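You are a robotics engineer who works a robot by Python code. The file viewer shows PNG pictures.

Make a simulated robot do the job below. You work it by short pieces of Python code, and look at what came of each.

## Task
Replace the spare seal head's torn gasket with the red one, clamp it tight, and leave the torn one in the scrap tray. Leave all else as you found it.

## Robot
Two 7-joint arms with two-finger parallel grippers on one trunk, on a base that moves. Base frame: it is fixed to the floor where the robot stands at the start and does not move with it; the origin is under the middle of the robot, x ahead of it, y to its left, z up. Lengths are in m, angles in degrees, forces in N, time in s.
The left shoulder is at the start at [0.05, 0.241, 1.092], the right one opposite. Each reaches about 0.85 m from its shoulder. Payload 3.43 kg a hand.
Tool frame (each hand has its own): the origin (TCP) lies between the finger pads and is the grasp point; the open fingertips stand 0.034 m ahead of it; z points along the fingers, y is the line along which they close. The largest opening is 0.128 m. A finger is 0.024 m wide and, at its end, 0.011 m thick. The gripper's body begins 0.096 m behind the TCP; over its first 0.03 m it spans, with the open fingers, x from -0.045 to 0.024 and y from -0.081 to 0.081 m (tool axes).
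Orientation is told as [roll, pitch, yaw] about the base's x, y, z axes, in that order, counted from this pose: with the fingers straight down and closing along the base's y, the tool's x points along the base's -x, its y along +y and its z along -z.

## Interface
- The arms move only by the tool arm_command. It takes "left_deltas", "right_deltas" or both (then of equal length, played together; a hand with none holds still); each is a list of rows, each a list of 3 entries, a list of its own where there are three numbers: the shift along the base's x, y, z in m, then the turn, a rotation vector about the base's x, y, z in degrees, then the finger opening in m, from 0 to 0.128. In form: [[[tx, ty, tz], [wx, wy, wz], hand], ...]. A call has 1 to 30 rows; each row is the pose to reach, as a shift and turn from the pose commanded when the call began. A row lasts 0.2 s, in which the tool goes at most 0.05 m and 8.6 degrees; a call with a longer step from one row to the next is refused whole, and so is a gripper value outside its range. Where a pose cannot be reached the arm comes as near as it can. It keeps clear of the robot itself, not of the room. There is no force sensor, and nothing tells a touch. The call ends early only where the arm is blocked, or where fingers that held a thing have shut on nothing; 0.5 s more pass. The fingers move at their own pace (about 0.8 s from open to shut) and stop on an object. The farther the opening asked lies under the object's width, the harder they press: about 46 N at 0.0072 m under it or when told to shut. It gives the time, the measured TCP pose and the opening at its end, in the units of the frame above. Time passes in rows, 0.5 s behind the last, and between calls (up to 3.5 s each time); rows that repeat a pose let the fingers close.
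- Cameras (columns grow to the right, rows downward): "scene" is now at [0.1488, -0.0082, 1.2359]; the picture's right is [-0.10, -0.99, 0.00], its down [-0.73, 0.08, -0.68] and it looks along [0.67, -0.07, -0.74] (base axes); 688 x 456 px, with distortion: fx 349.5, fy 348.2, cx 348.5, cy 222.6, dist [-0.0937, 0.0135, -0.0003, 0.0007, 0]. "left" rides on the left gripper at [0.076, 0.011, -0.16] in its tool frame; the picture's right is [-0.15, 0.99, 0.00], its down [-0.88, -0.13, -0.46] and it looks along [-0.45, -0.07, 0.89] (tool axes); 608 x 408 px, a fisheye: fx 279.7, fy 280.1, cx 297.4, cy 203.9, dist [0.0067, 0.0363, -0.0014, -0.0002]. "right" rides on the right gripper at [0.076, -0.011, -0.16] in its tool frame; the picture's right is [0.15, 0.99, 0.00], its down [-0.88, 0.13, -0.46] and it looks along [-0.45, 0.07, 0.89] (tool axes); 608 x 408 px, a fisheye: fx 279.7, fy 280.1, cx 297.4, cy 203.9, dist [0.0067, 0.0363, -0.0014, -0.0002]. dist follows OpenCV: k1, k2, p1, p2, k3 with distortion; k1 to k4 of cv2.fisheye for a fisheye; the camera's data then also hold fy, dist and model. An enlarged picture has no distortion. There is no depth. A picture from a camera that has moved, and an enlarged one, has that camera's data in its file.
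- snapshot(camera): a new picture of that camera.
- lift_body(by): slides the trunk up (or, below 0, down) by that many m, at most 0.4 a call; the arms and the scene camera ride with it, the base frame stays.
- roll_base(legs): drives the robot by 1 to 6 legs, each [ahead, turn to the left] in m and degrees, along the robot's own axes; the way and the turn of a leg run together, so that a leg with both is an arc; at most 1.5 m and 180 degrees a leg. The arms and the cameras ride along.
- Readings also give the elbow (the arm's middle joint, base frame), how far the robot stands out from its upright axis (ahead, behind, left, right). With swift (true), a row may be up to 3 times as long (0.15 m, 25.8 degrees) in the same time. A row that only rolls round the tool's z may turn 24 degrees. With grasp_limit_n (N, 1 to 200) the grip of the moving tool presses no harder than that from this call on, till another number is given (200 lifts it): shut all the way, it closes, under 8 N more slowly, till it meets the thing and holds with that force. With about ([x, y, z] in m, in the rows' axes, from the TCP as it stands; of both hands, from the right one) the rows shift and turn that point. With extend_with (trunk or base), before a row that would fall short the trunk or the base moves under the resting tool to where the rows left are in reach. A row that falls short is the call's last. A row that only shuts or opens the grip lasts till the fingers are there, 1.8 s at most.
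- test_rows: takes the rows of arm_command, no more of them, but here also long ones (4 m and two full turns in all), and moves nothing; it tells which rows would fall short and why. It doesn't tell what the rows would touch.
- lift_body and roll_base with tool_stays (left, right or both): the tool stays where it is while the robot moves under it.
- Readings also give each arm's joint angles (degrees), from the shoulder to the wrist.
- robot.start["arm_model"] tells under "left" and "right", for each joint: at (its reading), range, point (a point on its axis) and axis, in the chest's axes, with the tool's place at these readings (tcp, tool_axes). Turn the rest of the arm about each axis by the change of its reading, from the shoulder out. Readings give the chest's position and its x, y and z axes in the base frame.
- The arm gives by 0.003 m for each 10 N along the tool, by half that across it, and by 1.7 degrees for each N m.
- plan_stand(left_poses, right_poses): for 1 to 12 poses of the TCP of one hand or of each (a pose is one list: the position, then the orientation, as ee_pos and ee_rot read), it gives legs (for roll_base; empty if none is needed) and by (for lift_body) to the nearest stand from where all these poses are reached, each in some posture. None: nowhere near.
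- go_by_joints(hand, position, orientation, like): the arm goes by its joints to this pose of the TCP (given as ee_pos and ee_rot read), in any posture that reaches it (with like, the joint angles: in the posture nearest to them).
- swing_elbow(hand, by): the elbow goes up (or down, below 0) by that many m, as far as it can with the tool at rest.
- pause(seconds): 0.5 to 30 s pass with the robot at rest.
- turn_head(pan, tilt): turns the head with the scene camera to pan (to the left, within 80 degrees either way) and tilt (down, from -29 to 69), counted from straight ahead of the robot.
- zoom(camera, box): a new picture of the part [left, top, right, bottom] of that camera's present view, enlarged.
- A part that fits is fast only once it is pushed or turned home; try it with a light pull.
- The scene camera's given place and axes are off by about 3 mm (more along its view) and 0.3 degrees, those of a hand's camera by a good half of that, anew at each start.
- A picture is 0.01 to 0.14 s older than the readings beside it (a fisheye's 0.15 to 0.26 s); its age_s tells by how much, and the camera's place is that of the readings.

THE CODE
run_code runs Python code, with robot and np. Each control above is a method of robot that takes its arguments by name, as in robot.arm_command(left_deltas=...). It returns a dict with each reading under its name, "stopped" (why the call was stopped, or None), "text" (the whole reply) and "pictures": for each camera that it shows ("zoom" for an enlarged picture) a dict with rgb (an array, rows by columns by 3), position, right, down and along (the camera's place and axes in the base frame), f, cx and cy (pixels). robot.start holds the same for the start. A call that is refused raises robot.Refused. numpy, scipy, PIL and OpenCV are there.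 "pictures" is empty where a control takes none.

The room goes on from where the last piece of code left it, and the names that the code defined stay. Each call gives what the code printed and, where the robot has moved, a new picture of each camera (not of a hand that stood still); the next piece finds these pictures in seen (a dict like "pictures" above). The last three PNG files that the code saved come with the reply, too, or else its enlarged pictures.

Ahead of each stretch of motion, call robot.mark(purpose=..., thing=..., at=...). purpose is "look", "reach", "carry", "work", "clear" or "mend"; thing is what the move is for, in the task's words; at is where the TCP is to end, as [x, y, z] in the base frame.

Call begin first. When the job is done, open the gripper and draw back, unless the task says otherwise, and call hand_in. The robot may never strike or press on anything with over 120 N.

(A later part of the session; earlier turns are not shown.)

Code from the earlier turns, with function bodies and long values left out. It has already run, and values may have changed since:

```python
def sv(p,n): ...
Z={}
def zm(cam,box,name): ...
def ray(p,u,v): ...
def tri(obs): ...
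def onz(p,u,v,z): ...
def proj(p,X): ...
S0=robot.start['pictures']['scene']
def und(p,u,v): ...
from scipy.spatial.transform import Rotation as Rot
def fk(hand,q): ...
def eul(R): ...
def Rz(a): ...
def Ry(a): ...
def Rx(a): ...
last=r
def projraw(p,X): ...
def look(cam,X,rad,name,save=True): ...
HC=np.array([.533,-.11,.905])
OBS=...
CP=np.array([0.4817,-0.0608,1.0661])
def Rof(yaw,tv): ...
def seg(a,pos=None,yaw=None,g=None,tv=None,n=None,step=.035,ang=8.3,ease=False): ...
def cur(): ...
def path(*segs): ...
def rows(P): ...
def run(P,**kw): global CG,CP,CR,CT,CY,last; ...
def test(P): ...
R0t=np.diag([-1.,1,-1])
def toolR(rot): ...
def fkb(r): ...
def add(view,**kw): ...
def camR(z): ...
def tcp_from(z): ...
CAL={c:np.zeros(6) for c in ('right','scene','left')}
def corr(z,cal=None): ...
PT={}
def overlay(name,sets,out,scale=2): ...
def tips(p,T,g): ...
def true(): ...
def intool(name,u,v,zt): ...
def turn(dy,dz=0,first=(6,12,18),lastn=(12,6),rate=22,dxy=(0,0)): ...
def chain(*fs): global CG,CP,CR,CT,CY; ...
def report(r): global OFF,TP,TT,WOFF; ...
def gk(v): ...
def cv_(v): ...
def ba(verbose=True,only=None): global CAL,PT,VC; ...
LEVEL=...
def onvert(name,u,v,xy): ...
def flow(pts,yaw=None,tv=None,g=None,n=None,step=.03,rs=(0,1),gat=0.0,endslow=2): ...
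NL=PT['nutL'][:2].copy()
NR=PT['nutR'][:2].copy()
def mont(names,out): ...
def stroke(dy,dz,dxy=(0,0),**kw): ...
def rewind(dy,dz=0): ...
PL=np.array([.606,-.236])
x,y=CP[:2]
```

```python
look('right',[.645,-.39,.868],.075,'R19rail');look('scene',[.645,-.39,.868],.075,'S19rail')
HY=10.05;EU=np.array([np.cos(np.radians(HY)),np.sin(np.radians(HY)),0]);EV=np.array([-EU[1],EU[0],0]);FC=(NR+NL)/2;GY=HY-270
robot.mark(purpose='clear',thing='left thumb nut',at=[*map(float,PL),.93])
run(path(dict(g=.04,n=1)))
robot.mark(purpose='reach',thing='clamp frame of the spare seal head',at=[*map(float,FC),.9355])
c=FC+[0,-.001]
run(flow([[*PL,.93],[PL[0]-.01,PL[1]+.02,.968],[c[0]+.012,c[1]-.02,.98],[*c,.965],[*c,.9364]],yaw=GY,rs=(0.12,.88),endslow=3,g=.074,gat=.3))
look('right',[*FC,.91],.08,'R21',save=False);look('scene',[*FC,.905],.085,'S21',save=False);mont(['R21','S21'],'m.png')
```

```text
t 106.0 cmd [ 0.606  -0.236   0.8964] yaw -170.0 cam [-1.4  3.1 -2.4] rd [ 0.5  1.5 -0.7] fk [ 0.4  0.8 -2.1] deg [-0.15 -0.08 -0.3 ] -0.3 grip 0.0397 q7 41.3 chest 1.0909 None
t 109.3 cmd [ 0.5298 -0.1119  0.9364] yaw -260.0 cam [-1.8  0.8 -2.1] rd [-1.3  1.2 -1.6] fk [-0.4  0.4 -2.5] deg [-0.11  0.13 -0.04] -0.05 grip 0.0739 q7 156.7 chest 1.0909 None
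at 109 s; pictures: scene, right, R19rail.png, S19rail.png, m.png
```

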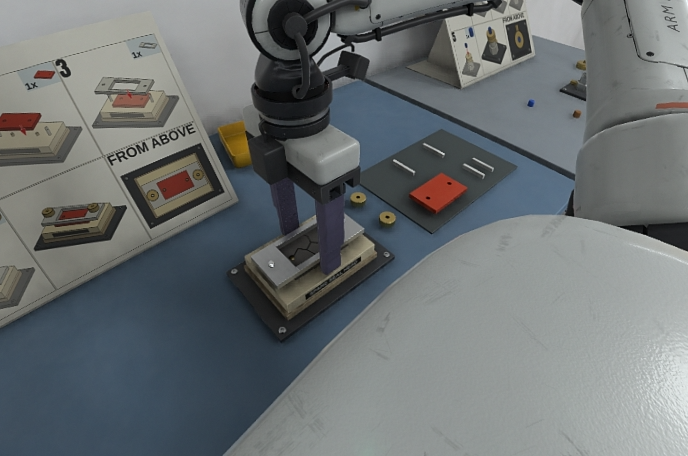

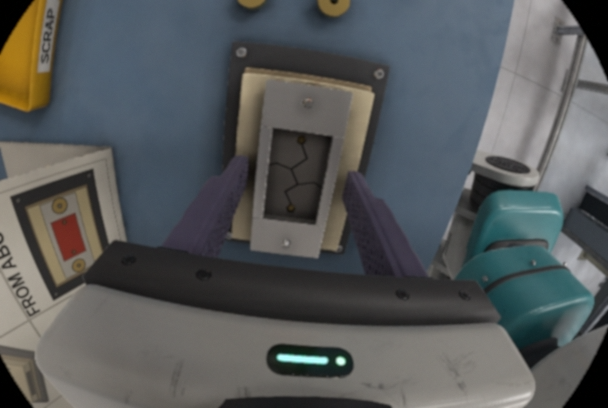

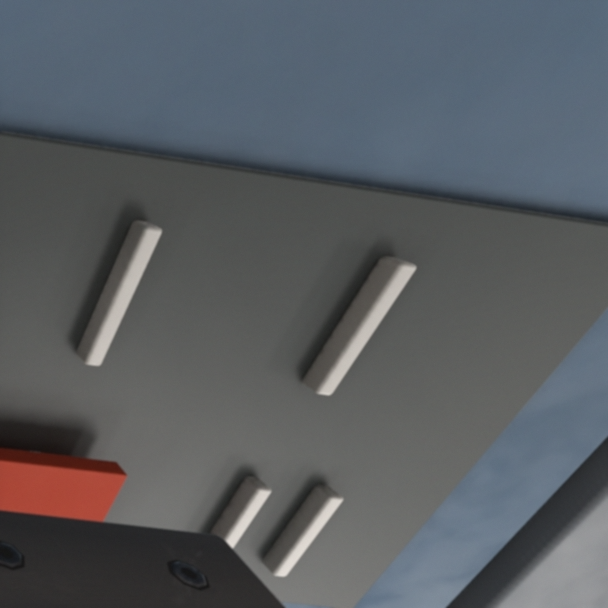

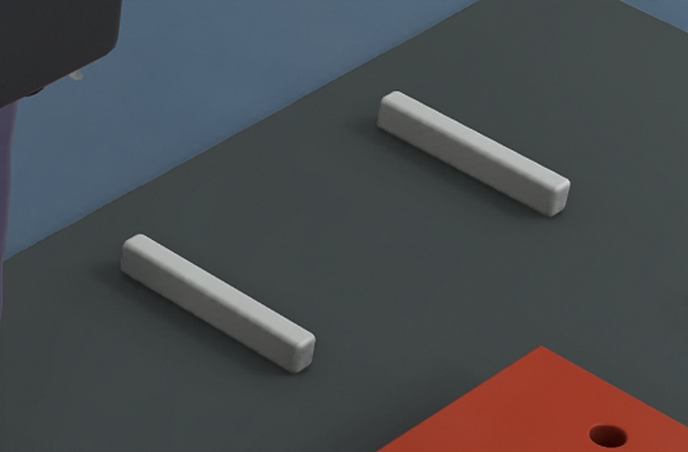

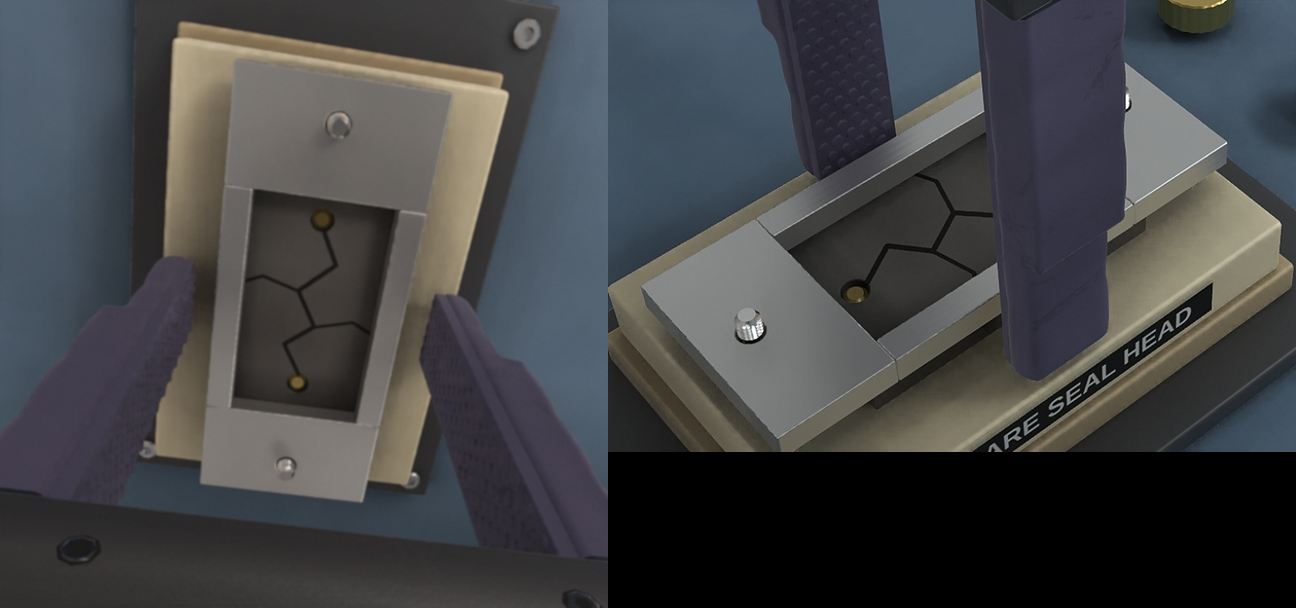

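```python
add('R21',fBR=(235,58.5),fFR=(451,94),fFL=(362,501.5),fBL=(200.5,483),pinR=(321.5,218.5),pinL=(297.5,382.5),sFR=(527,33.5),studR=(339,123),studL=(286.5,471))
add('S20',studR=(497.5,114.5),studL=(181,306.5),pinR=(427,194),pinL=(274,290.5),sBL=(18,350.5),fFR=(590,162),fFL=(207,413),fBL=(91,283),fBR=(466,65))
add('S14',studR=(337,207),pinR=(192.5,369),fFR=(530,301),fBR=(273,102))
add('R19rail',r1B=(155,228),r1F=(93,364),r2B=(409,265),r2F=(323,393))
add('S19rail',r1B=(134,237),r1F=(306,340),r2B=(391,94),r2F=(562,184))
LEVEL+=[['studR','studL'],['r1B','r1F','r2B','r2F']]
ba()
C=np.array([intool('R21',*[o for o in OBS[k] if o[0]=='R21'][0][1:],.0245) for k in ('fBR','fFR','fFL','fBL')]);print(C,C.mean(0))
def tcp_fit(name):
    z=Z[name];c=dict(cv_(name));cal=CAL[z['cam']];R=camR(c)@Rot.from_rotvec(cal[3:]).as_matrix().T
    c['position']=c['position']-R@cal[:3];c['right'],c['down'],c['along']=R.T;p,T=tcp_from(c);return np.round(p,4),np.round(eul(T@R0t.T),2)
print(tcp_fit('R21'))
```

```text
nutR [ 0.5395 -0.1659  0.9247] L1:0.3 R1:0.9 R2:0.7 R3:0.2 S1:0.2
nutL [ 0.5201 -0.0556  0.9246] L1:0.1 R1:0.6 R12:0.3 R2:1.2 S1:0.4
pinR [ 0.5346 -0.1385  0.9004] L1:1.0 R1:1.7 R2:0.8 R21:0.5 R3:0.7 S1:0.2 S14:0.3 S20:0.6
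pinL [ 0.5248 -0.0832  0.9004] R1:1.2 R12:0.3 R2:0.2 R21:0.4 R3:0.9 S1:0.3 S20:0.7
sFR [ 0.4897 -0.2055  0.8676] R1:0.5 R12:0.6 R2:0.6 R21:0.1 R3:0.7 S1:1.0 S12:0.6
sBL [ 0.57   -0.0161  0.8675] R1:0.2 R2:0.2 S1:0.7 S20:0.3
sFL [ 0.4593 -0.0359  0.8674] L1:0.4 R1:0.6 R12:0.5 R2:0.7
fFR [ 0.5135 -0.1828  0.9093] R1:0.5 R12:0.9 R2:1.4 R21:1.9 R3:0.8 S1:0.7 S12:0.3 S14:1.0 S20:1.2
fFL [ 0.4895 -0.0492  0.9091] L1:2.7 R1:2.7 R12:0.9 R2:2.0 R21:0.3 S1:0.8 S20:0.6
fBL [ 0.546  -0.0389  0.9092] L1:1.3 R1:1.7 R12:0.3 R2:0.8 R21:0.4 S1:0.9 S20:0.8
sBR [ 0.6001 -0.1858  0.8673] R1:0.1 R12:0.5 R2:1.1 R3:1.8
fBR [ 0.5699 -0.1727  0.9091] R2:1.3 R21:0.7 R3:1.0 S14:0.4 S20:0.4
rFR [ 0.529  -0.3982  0.8761] R12mat:0.7 R1mat:0.8 S1mat:0.3
rFL [ 0.5141 -0.3155  0.8761] R12mat:0.2 R1mat:2.5 S12:0.2 S1mat:0.3
rBL [ 0.567  -0.3054  0.8762] R12mat:1.2 R1mat:0.8 S1mat:1.2
rBR [ 0.5816 -0.3885  0.8761] R12mat:0.5 R1mat:0.5 S1mat:0.1
rhR [ 0.5531 -0.3798  0.8761] R12mat:0.6 R1mat:0.2 S1mat:0.6
rhL [ 0.5431 -0.3246  0.8761] R12mat:0.5 R1mat:0.1 S1mat:0.5
mFL [ 0.4918 -0.2918  0.8599] R12mat:1.4 R1mat:1.2 S12:0.6
mBR [ 0.7132 -0.5136  0.8599] R12mat:0.7 R1mat:0.9 S1mat:0.3
mFR [ 0.5382 -0.5463  0.8599] R12mat:0.6 R1mat:1.6
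studR [ 0.54   -0.1666  0.9146] R21:1.5 S14:1.0 S20:0.7
studL [ 0.5207 -0.0564  0.9146] R21:2.9 S20:1.9
r1B [ 0.6629 -0.3478  0.869 ] R19rail:0.4 S19rail:0.2
r1F [ 0.6148 -0.356   0.8691] R19rail:0.3 S19rail:0.2
r2B [ 0.6778 -0.4321  0.869 ] R19rail:0.2 S19rail:0.3
r2F [ 0.6298 -0.4402  0.8691] R19rail:0.2 S19rail:0.3
cost 147.63384252268463
right [ 0.22 -0.81 -1.29] [ 0.05  0.01 -0.01]
scene [1.2  0.21 3.92] [-0.1   0.1  -0.11]
left [-0.26 -0.68 -3.51] [ 0.11 -0.01  0.06]
[[ 0.06903 -0.02991  0.0245 ]
 [ 0.06895  0.02628  0.0245 ]
 [-0.0643   0.02725  0.0245 ]
 [-0.06463 -0.02931  0.0245 ]] [ 0.0022625 -0.0014225  0.0245   ]
(array([ 0.5285, -0.11  ,  0.9368]), array([1.300e-01, 2.000e-02, 9.993e+01]))
at 109 s; pictures: none, as the robot has not moved
```

```python
def drop(view):
    for k in OBS: OBS[k]=[o for o in OBS[k] if o[0]!=view]
drop('R21')
print(true()[0],TP)
look('right',[*FC,.91],.08,'R22',save=False);look('scene',[*FC,.905],.085,'S22',save=False)
overlay('R22',[],'a.png');print(Z['S22']['position'],Z['S21']['position'])
```

```text
[ 0.52803972 -0.11102457  0.9343149 ] [ 0.52803972 -0.11102457  0.9343149 ]
[0.2535 0.0033 1.2396] [0.2535 0.0033 1.2396]
at 109 s; pictures: a.png
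```

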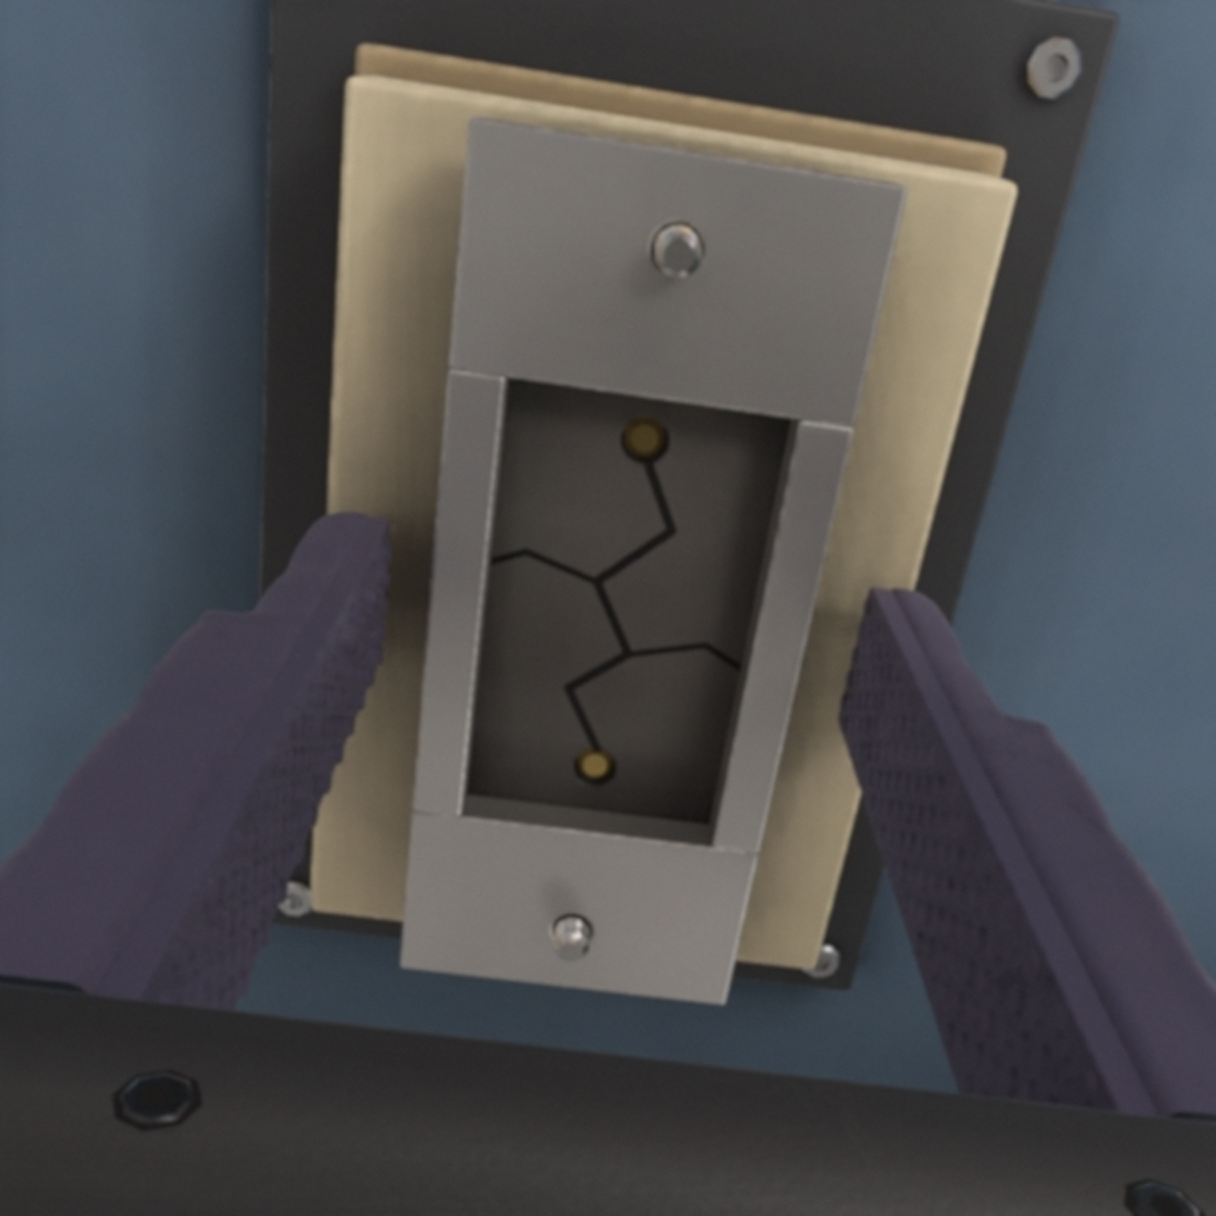

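```python
def add2(view,s=2,**kw): add(view,**{k:((u+.5)/s-.5,(v+.5)/s-.5) for k,(u,v) in kw.items()})
add2('R22',fBR=(471,119),fFR=(904,187),fFL=(725,1003),fBL=(401,966),pinR=(645,438),pinL=(595,765),sFR=(1053,68),studR=(678,256),studL=(571,946),seBR=(449,370),seFR=(852,429),seFL=(757,852),seBL=(414,811))
add('S20',seBR=(387,110),seFR=(510,214),seFL=(307,345),seBL=(190,227))
add('S14',seBR=(110,197),seFR=(364,412))
add('S1',seBR=(383,121),seFR=(494,214),seFL=(310,334),seBL=(204,227))
LEVEL[3]+=['seBR','seFR','seFL','seBL']
ba()
def ptool(name,X):
    p,e=tcp_fit(name);return np.round(toolR(e).T@(X-p),4)
print(tcp_fit('R22'))
for k in ('fBR','fFR','fFL','fBL','studR','studL','pinR','pinL'): print(k,ptool('R22',PT[k]))
for k,v in VC.items(): print(k[:4],np.round(v[:3]*1000,1))
```

```text
nutR [ 0.5395 -0.1658  0.9248] L1:0.3 R1:0.9 R2:0.7 R3:0.2 S1:0.3
nutL [ 0.5201 -0.0556  0.9247] L1:0.1 R1:0.6 R12:0.4 R2:1.2 S1:0.3
pinR [ 0.5346 -0.1384  0.9005] L1:1.0 R1:1.8 R2:0.7 R22:0.7 R3:0.6 S1:0.0 S14:0.2 S20:0.6
pinL [ 0.5248 -0.0832  0.9004] R1:1.2 R12:0.3 R2:0.1 R22:0.3 R3:0.8 S1:0.1 S20:0.8
sFR [ 0.4898 -0.2054  0.8676] R1:0.4 R12:0.6 R2:0.7 R22:0.2 R3:0.7 S1:1.1 S12:0.7
sBL [ 0.57   -0.0161  0.8675] R1:0.2 R2:0.2 S1:0.8 S20:0.3
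sFL [ 0.4594 -0.0359  0.8674] L1:0.4 R1:0.5 R12:0.5 R2:0.7
fFR [ 0.5135 -0.1828  0.9093] R1:0.6 R12:0.9 R2:1.3 R22:0.3 R3:0.9 S1:0.4 S12:0.5 S14:0.6 S20:1.3
fFL [ 0.4895 -0.0491  0.9091] L1:2.7 R1:2.6 R12:0.8 R2:2.1 R22:0.4 S1:0.9 S20:0.6
fBL [ 0.5461 -0.0388  0.9093] L1:1.3 R1:1.8 R12:0.4 R2:0.8 R22:0.7 S1:0.9 S20:0.7
sBR [ 0.6001 -0.1858  0.8674] R1:0.2 R12:0.5 R2:1.0 R3:1.8
fBR [ 0.5698 -0.1727  0.9093] R2:1.2 R22:0.2 R3:1.1 S14:0.6 S20:0.4
rFR [ 0.529  -0.3981  0.8761] R12mat:0.7 R1mat:0.8 S1mat:0.3
rFL [ 0.5141 -0.3154  0.8762] R12mat:0.2 R1mat:2.5 S12:0.2 S1mat:0.4
rBL [ 0.5671 -0.3053  0.8762] R12mat:1.2 R1mat:0.8 S1mat:1.1
rBR [ 0.5817 -0.3884  0.8762] R12mat:0.5 R1mat:0.5 S1mat:0.2
rhR [ 0.5532 -0.3797  0.8761] R12mat:0.6 R1mat:0.2 S1mat:0.6
rhL [ 0.5432 -0.3245  0.8761] R12mat:0.5 R1mat:0.1 S1mat:0.5
mFL [ 0.4918 -0.2917  0.86  ] R12mat:1.4 R1mat:1.2 S12:0.6
mBR [ 0.7133 -0.5135  0.86  ] R12mat:0.7 R1mat:1.0 S1mat:0.3
mFR [ 0.5383 -0.5461  0.8599] R12mat:0.6 R1mat:1.7
studR [ 0.5395 -0.166   0.9154] R22:0.3 S14:0.2 S20:0.9
studL [ 0.5204 -0.0562  0.9153] R22:1.6 S20:1.2
r1B [ 0.663  -0.3477  0.8691] R19rail:0.4 S19rail:0.2
r1F [ 0.6148 -0.3559  0.8692] R19rail:0.3 S19rail:0.2
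r2B [ 0.6778 -0.432   0.8691] R19rail:0.2 S19rail:0.3
r2F [ 0.6299 -0.44    0.8692] R19rail:0.2 S19rail:0.3
seBR [ 0.5644 -0.1412  0.9093] R22:0.7 S1:1.0 S14:0.1 S20:0.4
seFR [ 0.5077 -0.1513  0.9093] R22:0.5 S1:0.9 S14:0.4 S20:0.3
seFL [ 0.4955 -0.0806  0.9094] R22:0.7 S1:0.2 S20:0.5
seBL [ 0.5514 -0.0705  0.9092] R22:1.0 S1:1.1 S20:0.1
cost 143.3469709931845
right [ 0.23 -0.89 -1.33] [ 0.03  0.   -0.01]
scene [1.29 0.17 3.89] [-0.09  0.08 -0.11]
left [-0.24 -0.65 -3.53] [ 0.1  -0.01  0.06]
(array([ 0.5285, -0.1101,  0.9369]), array([ 1.400e-01, -1.000e-02,  9.991e+01]))
fBR [ 0.0688 -0.03    0.0275]
fFR [0.0691 0.0272 0.0276]
fFL [-0.0668  0.0279  0.0278]
fBL [-0.0672 -0.0297  0.0275]
studR [ 0.057  -0.0013  0.0215]
studL [-0.0545 -0.0014  0.0217]
pinR [ 0.0289 -0.0012  0.0363]
pinL [-0.0271 -0.0011  0.0365]
('left', np.float64(0.412), np.float64(0.2486), np.float64(1.2558)) [-0.1 -0.2 -0.2]
('right', np.float64(0.4138), np.float64(-0.0974), np.float64(1.2251)) [ 0.3 -0.2  0.4]
('right', np.float64(0.4837), np.float64(-0.2183), np.float64(1.1175)) [ 0.2 -0.5  1.3]
('right', np.float64(0.5467), np.float64(-0.2422), np.float64(1.1327)) [-0.3 -0.6 -0.2]
('right', np.float64(0.5527), np.float64(-0.1836), np.float64(1.0944)) [-0.4  1.5 -2. ]
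('right', np.float64(0.5535), np.float64(-0.0549), np.float64(1.1888)) [-0.1 -0.3 -0.1]
('right', np.float64(0.6786), np.float64(-0.2091), np.float64(1.0556)) [ 0.4  0.4 -0.1]
('scene', np.float64(0.2531), np.float64(0.0033), np.float64(1.2398)) [-0.1  0.1  0. ]
('scene', np.float64(0.2534), np.float64(0.0034), np.float64(1.2394)) [ 0.1 -0.   0. ]
('scene', np.float64(0.2535), np.float64(0.0033), np.float64(1.2393)) [ 0.1  0.  -0. ]
('scene', np.float64(0.2535), np.float64(0.0033), np.float64(1.2395)) [-0.1 -0.  -0. ]
at 109 s; pictures: none, as the robot has not moved
```

```python
p,e=tcp_fit('R22')
overlay('S22',[(corr('S22'),tips(TP,TT,.074),(255,0,0)),(corr('S22'),tips(p,toolR(e),.074),(0,255,0))],'a.png')
run(path(dict(pos=CP+EU*.0012-EV*.0005,g=.066,n=1),dict(g=0,n=1)),grasp_limit_n=35)
FGRIP=CP.copy()
look('right',[*FC,.91],.08,'R23',save=False);look('scene',[*FC,.905],.085,'S23',save=False)
overlay('R23',[],'b.png');overlay('S23',[(corr('S23'),tips(TP,TT,last['right_grip_width']),(255,0,0))],'c.png')
```

```text
t 110.2 cmd [ 0.5311 -0.1121  0.9364] yaw -260.0 cam [-0.6  1.3 -0.9] rd [ 0.1  1.9 -1.4] fk [ 0.3  0.8 -2.5] deg [-0.1   0.17  0.08] 0.05 grip 0.0575 q7 156.2 chest 1.0909 None
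at 110 s; pictures: scene, right, a.png, b.png, c.png
```

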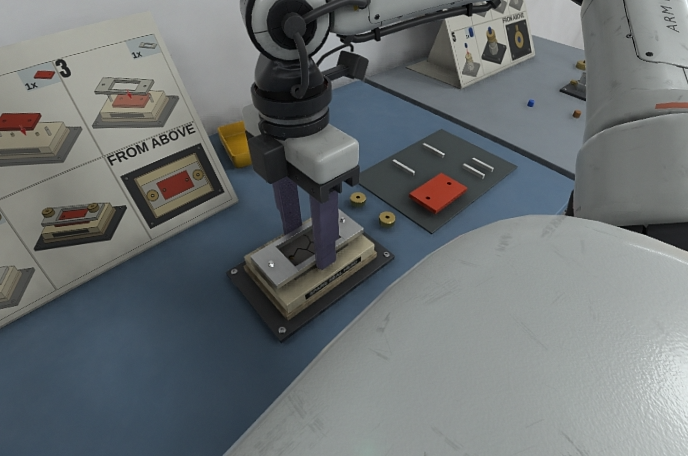

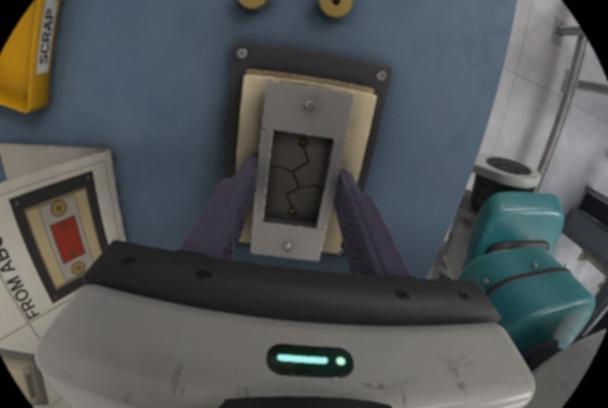

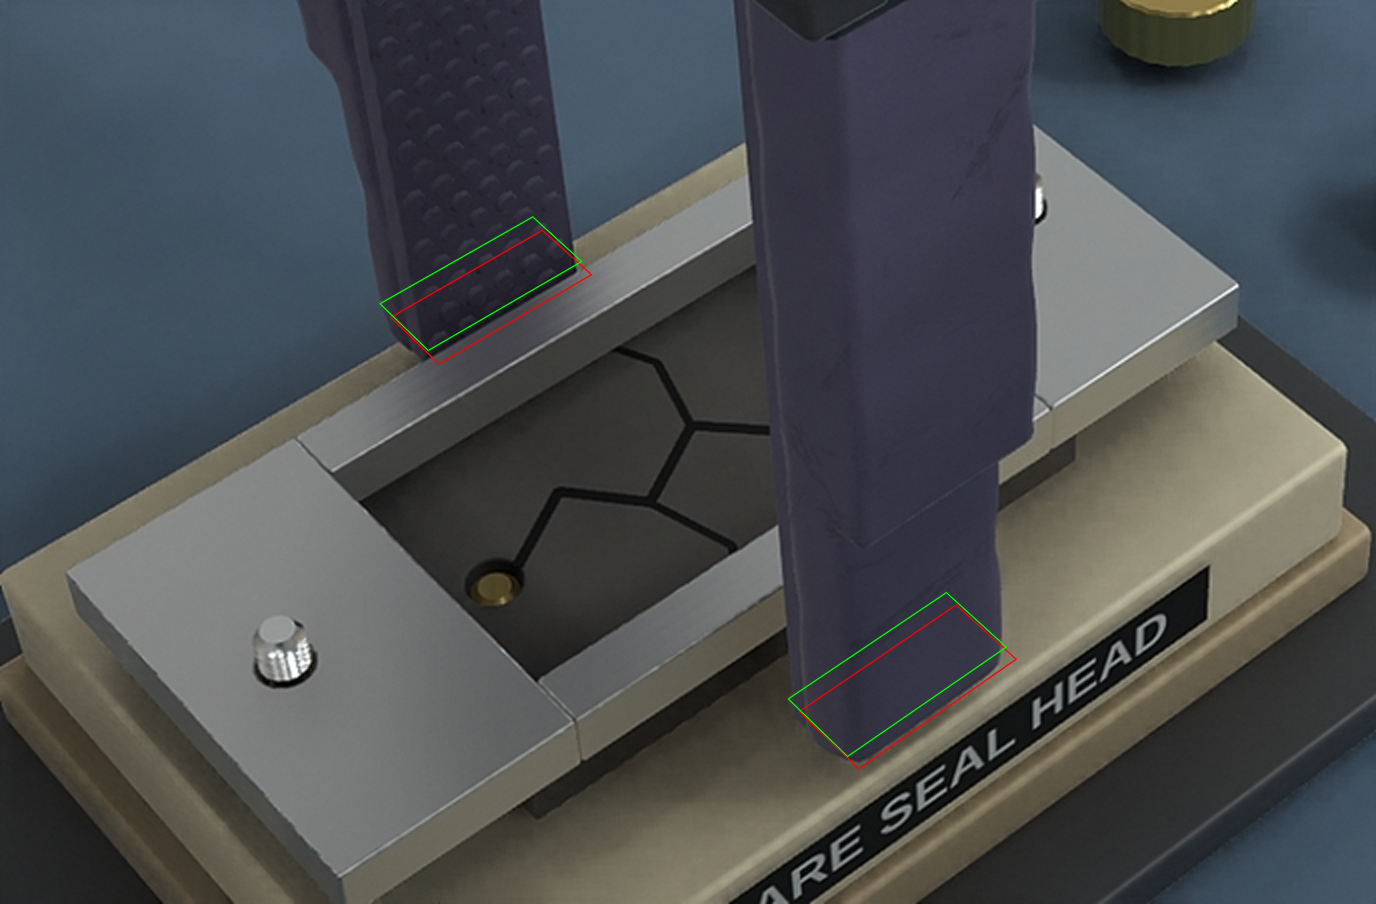

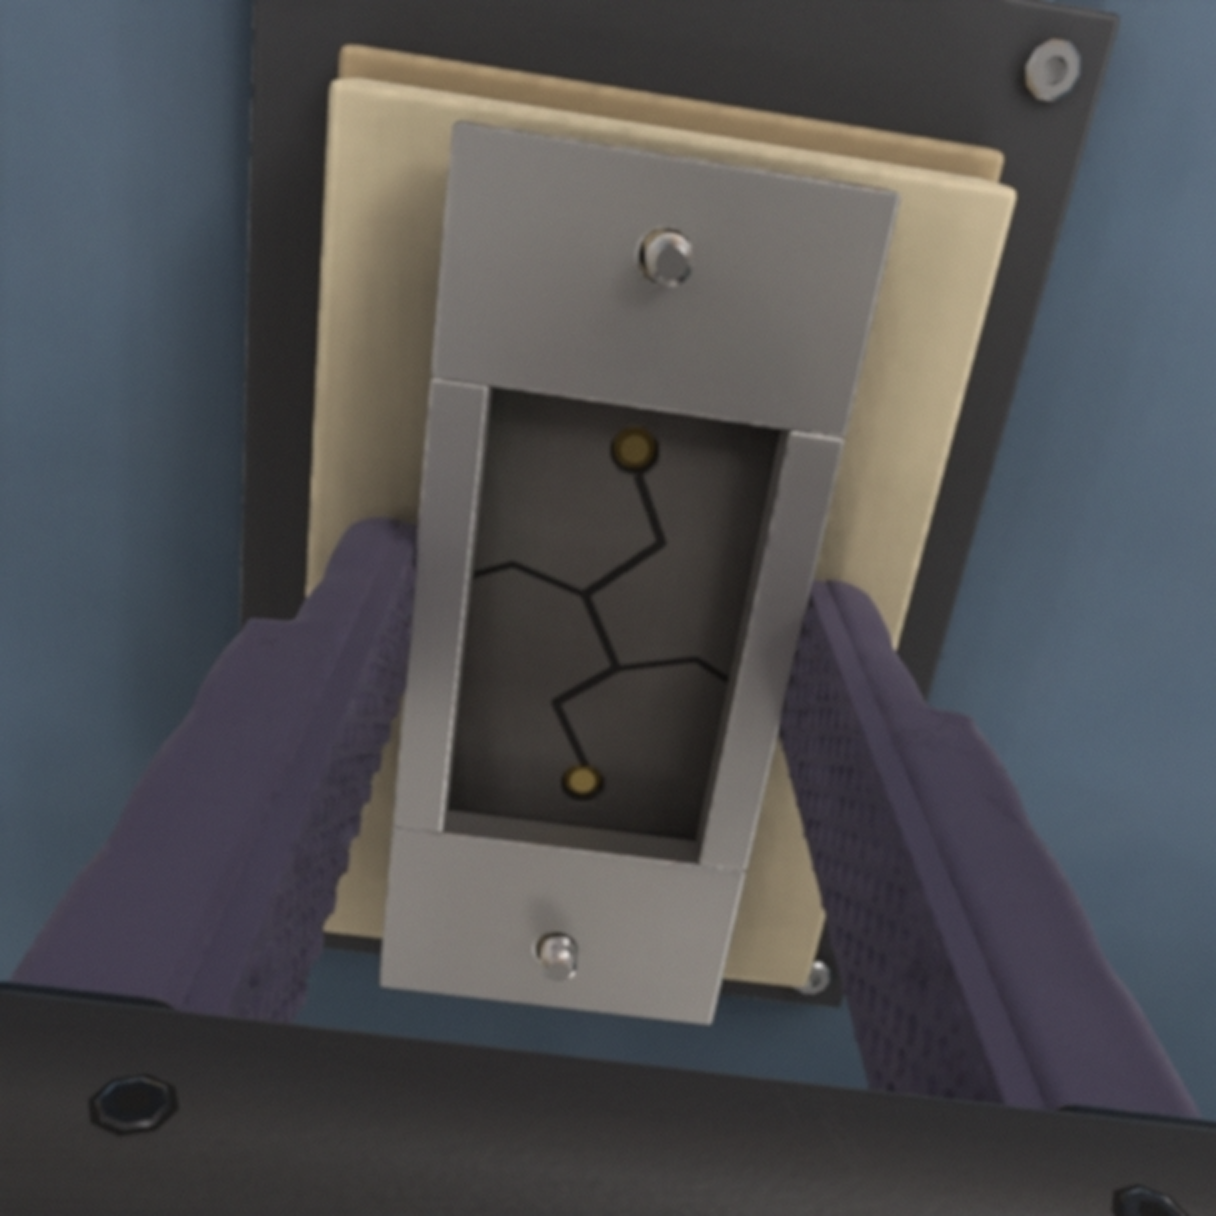

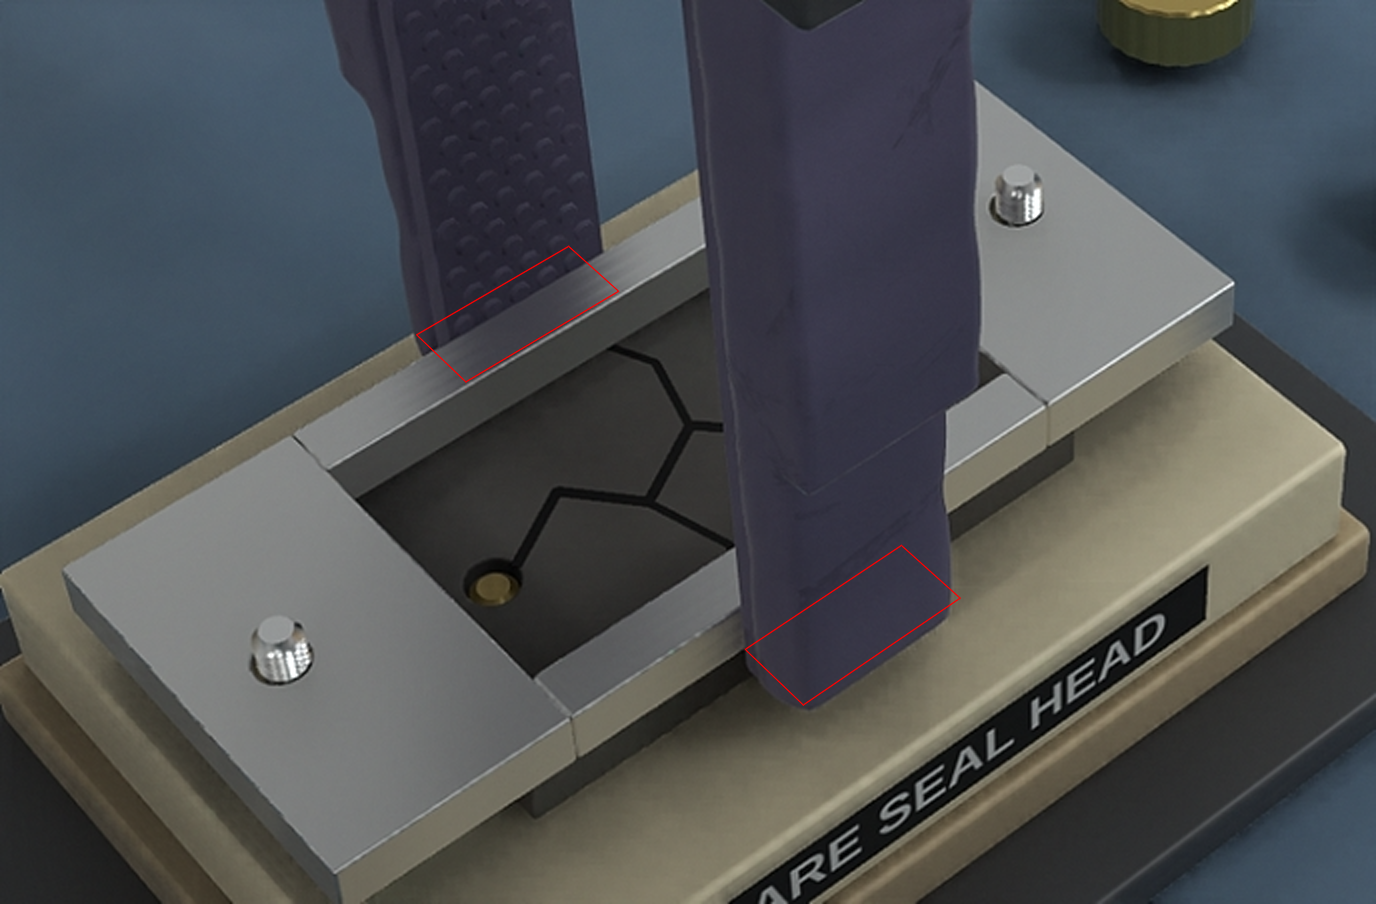

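```python
RC=np.mean([PT[k] for k in ('r1B','r1F','r2B','r2F')],0);print(RC)
FGRIP=FGRIP-EU*.0004
robot.mark(purpose='carry',thing='clamp frame (to the rests on the mat)',at=[float(RC[0]),float(RC[1]),.903])
run(path(dict(pos=FGRIP+[0,0,.003],n=1),dict(pos=FGRIP+[0,0,.024],n=3)))
look('right',[*FC,.925],.08,'R24',save=False);look('scene',[*FC,.915],.085,'S24',save=False);mont(['R24','S24'],'m1.png')
assert OFF[2]>-.005 and last['right_grip_width']>.055
c=RC[:2]+[.0005,-.0012];x,y=CP[:2]
run(flow([[x+.004,y-.012,.975],[.58,-.23,.985],[c[0]-.006,c[1]+.015,.96],[*c,.93],[*c,.9034]],endslow=3))
look('right',[*RC[:2],.875],.08,'R25',save=False);look('scene',[*RC[:2],.872],.085,'S25',save=False);mont(['R25','S25'],'m2.png')
look('scene',HC,.09,'S25h');pass
```

```text
[ 0.64636469 -0.39389601  0.86913036]
t 111.3 cmd [ 0.5307 -0.1122  0.9604] yaw -260.0 cam [-0.5  0.7 -1.6] rd [-1.1  0.6 -1. ] fk [-0.6  1.  -2.3] deg [-0.03  0.08 -0.01] -0.05 grip 0.0574 q7 155.3 chest 1.0909 None
t 114.6 cmd [ 0.6469 -0.3951  0.9034] yaw -260.0 cam [-0.6  0.8 -1.4] rd [ 0.   0.6 -0.5] fk [ 0.2  0.1 -2. ] deg [ 0.    0.09 -0.01] 0.05 grip 0.0574 q7 99.6 chest 1.0911 None
at 115 s; pictures: scene, right, m1.png, m2.png, S25h.png
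```

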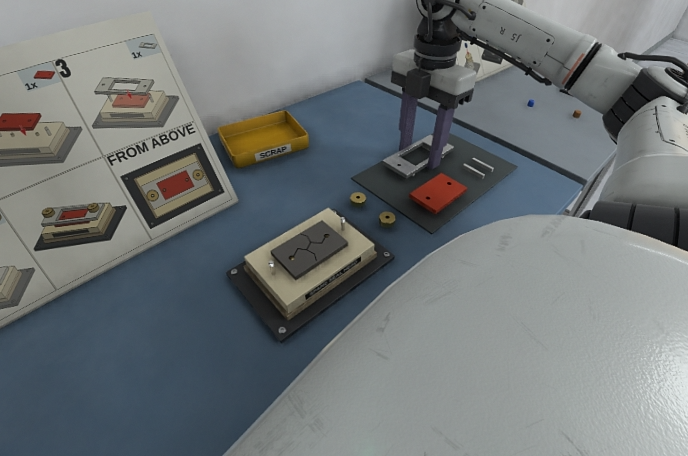

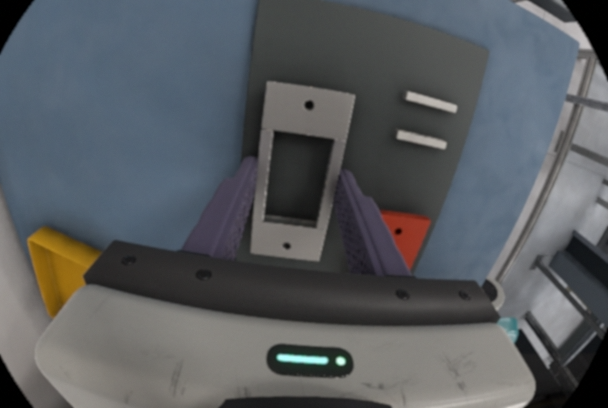

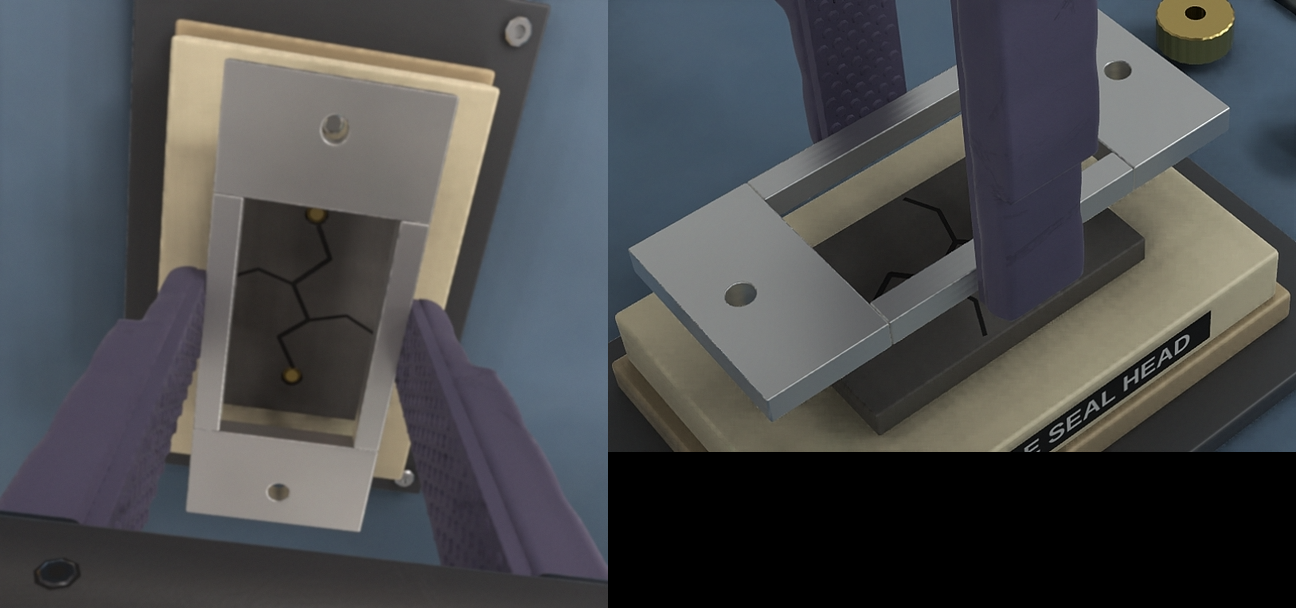

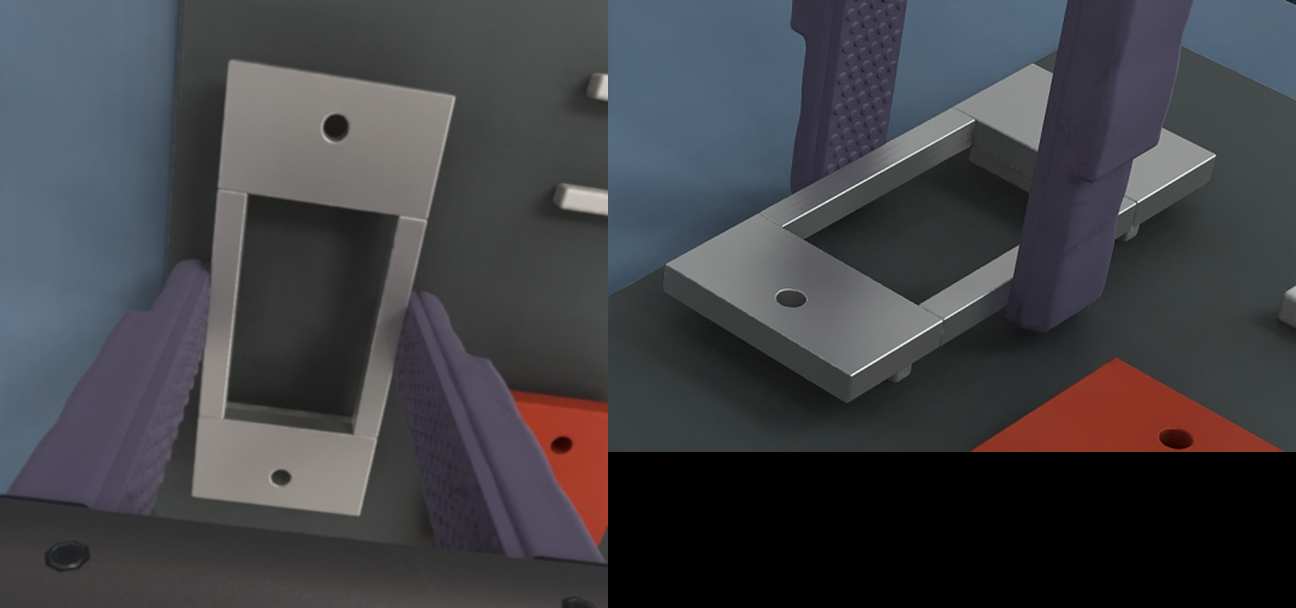

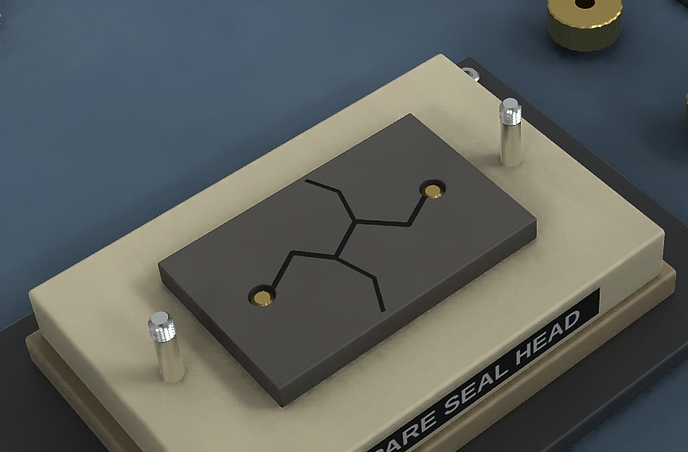

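```python
FREST=CP.copy()
robot.mark(purpose='clear',thing='clamp frame',at=[float(CP[0]),float(CP[1]),.93])
run(path(dict(g=.072,n=1)))
look('scene',[*RC[:2],.872],.085,'S26',save=False);look('right',[*RC[:2],.875],.08,'R26',save=False);mont(['R26','S26'],'m1.png')
robot.mark(purpose='reach',thing='torn gasket',at=[*map(float,FC),.931])
x,y=CP[:2];c=FGRIP[:2]
run(flow([[x,y,.93],[x-.012,y+.03,.968],[.57,-.21,.985],[c[0]+.005,c[1]-.012,.975],[*c,.958],[*c,.9319]],endslow=3))
look('right',[*FC,.90],.06,'R27',save=False);look('scene',[*FC,.9],.07,'S27',save=False);mont(['R27','S27'],'m2.png')
```

```text
t 115.4 cmd [ 0.6469 -0.3951  0.9034] yaw -260.0 cam [-1.3  1.1 -1. ] rd [ 1.2 -0.7 -1.3] fk [ 0.1  0.1 -2.8] deg [-0.03  0.07  0.07] 0.05 grip 0.0723 q7 99.6 chest 1.091 None
t 119.1 cmd [ 0.5307 -0.1122  0.9319] yaw -260.0 cam [-2.2  2.3 -2.1] rd [-1.3  0.9 -1.5] fk [-0.5  0.9 -2.4] deg [ 0.04  0.16 -0.02] 0.05 grip 0.0723 q7 156.4 chest 1.0913 None
at 119 s; pictures: scene, right, m1.png, m2.png
```

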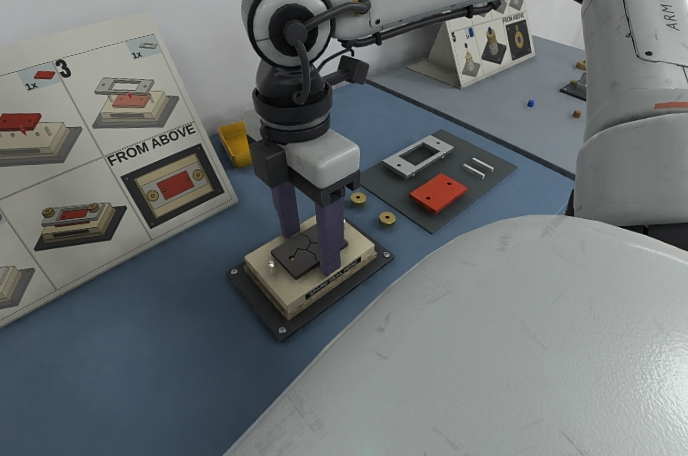

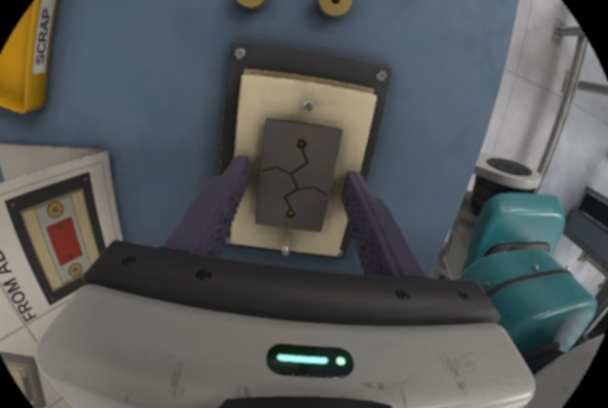

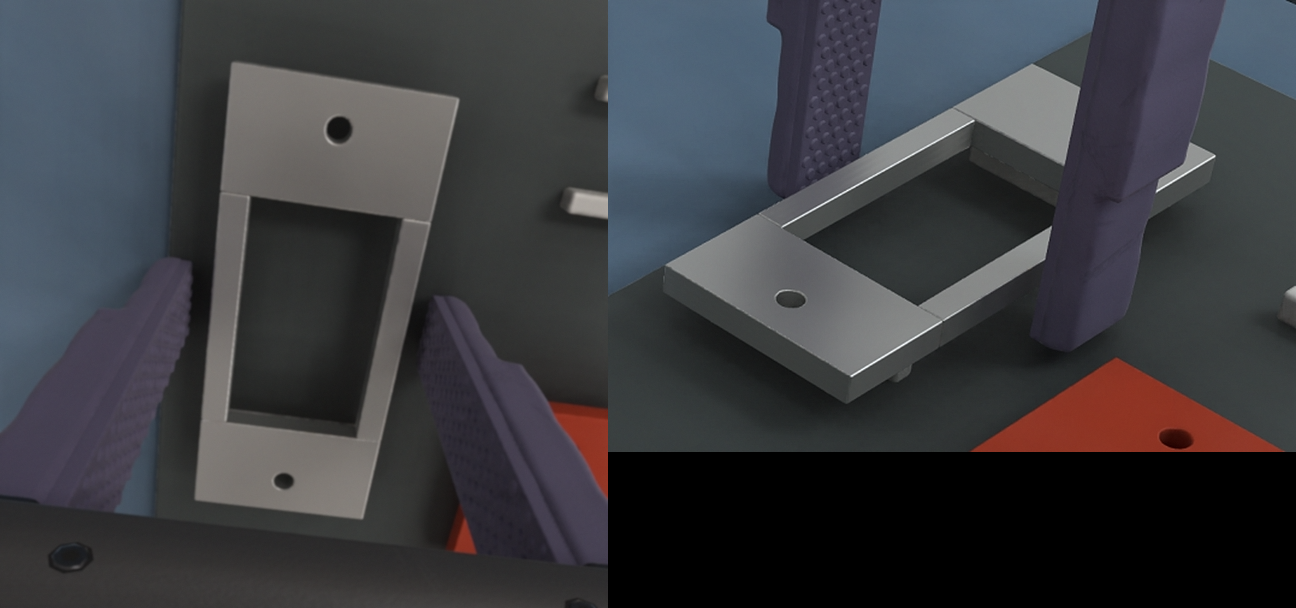

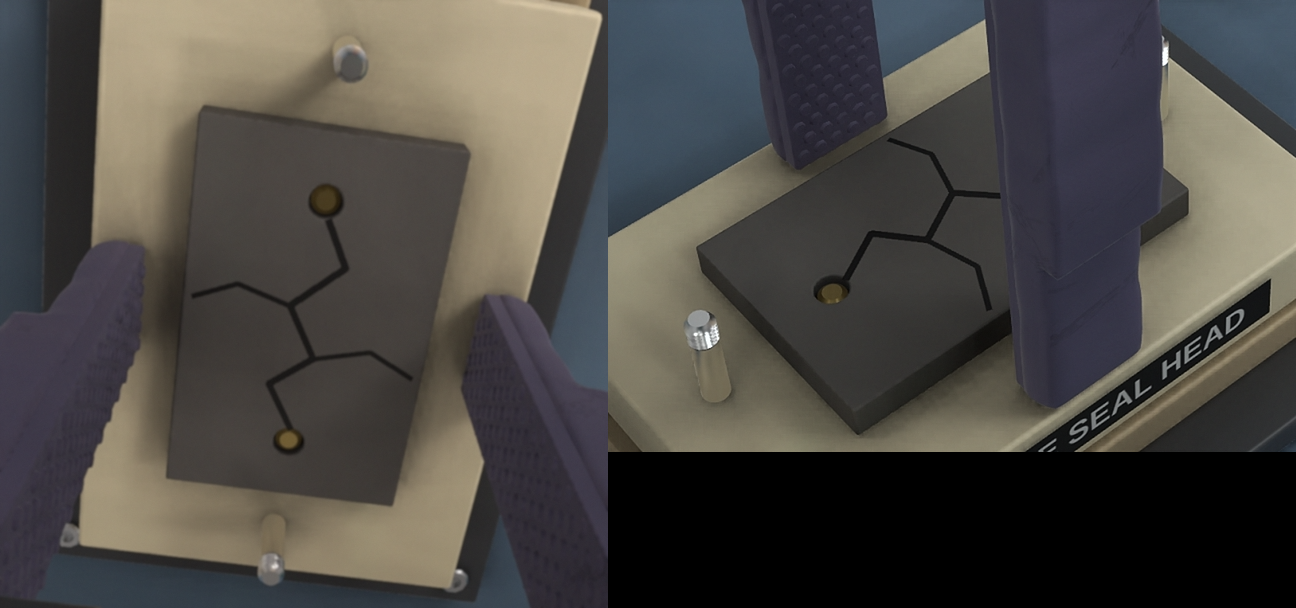

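```python
def fixed(name,box=(235,110,365,240),cam='right',save=False):
    z=robot.zoom(camera=cam,box=list(box))['pictures']['zoom'];z['cam']=cam;z['CP']=CP.copy();Z[name]=z
    if save: sv(z,name+'.png')
    return z
fixed('G_open')
run(path(dict(g=0,n=1)),grasp_limit_n=20)
GGRIP=CP.copy()
fixed('G_old');look('scene',[*FC,.9],.07,'S28',save=False);mont(['G_old','S28'],'m1.png')
look('scene',[.865,-.172,.865],.13,'S28tray')
Z['S_tray']['cam']='scene'
for a,b in [((120,282),(216,303)),((603,270),(553,211)),((95,108),(140,175)),((530,98),(452,100))]:
    print(tri([(corr('S_tray'),*a),(corr('S1tray'),*b)]),onz(corr('S1tray'),*b,.887),onz(corr('S_tray'),*a,.887))
S=robot.snapshot(camera='scene')['pictures']['scene'];S['cam']='scene';S0['cam']='scene'
print('sheet corner',onz(corr(S),*und(S,238,203),.857))
print('sheet up',tri([(corr(S),*und(S,197,113)),(corr(S0),*und(S0,335,56))]))
TR=np.array([.856,-.172]);x,y=CP[:2]
def to_tray(tilt): return chain(lambda:path(dict(pos=[x,y,.935],n=1),dict(pos=[x,y,.946],n=1)),lambda:flow([[x+.002,y-.002,.966],[.60,-.15,.985],[.74,-.195,.985],[TR[0]-.012,TR[1]-.004,.965],[*TR,.93],[*TR,.902]],yaw=-273,tv=[0,-tilt,0],rs=(.1,.8),endslow=3))
for t in (0,4,7,10): print(t);test(to_tray(t))
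```

```text
t 120.6 cmd [ 0.5307 -0.1122  0.9319] yaw -260.0 cam [-1.8  1.1 -1.7] rd [-1.4  0.9 -0.4] fk [-0.6  1.  -1.9] deg [-0.11  0.14 -0.09] 0.05 grip 0.0532 q7 156.4 chest 1.0913 None
(array([ 0.8176, -0.0971,  0.8773]), [1.08, 1.08]) [ 0.8032 -0.0955  0.887 ] [ 0.7985 -0.0937  0.887 ]
(array([ 0.8051, -0.2472,  0.8802]), [0.83, 0.83]) [ 0.7954 -0.2435  0.887 ] [ 0.7914 -0.2417  0.887 ]
(array([ 0.9359, -0.1014,  0.8784]), [0.08, 0.08]) [ 0.9195 -0.0989  0.887 ] [ 0.917  -0.0993  0.887 ]
(array([ 0.9181, -0.2503,  0.8835]), [0.18, 0.18]) [ 0.9118 -0.2481  0.887 ] [ 0.9102 -0.2477  0.887 ]
sheet corner [ 0.7118 -0.0676  0.857 ]
sheet up (array([ 0.8214, -0.0567,  0.9709]), [4.17, 4.17])
0
right hand would fall short: row 15, 16, 17, 18, 19 (row 15: joint 1, 2 at its end (1 is at the shoulder); short by 0.011 m and 0.0 degrees; another posture of the arm reaches the last pose; with extend_with the robot looks for a place from which the rows are in reach)
4
right hand would fall short: row 16, 17, 18, 19 (row 16: joint 1, 2 at its end (1 is at the shoulder); short by 0.011 m and 0.0 degrees; another posture of the arm reaches the last pose; with extend_with the robot looks for a place from which the rows are in reach)
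7
every row is in reach
10
every row is in reach
at 121 s; pictures: scene, right, m1.png, S28tray.png
```

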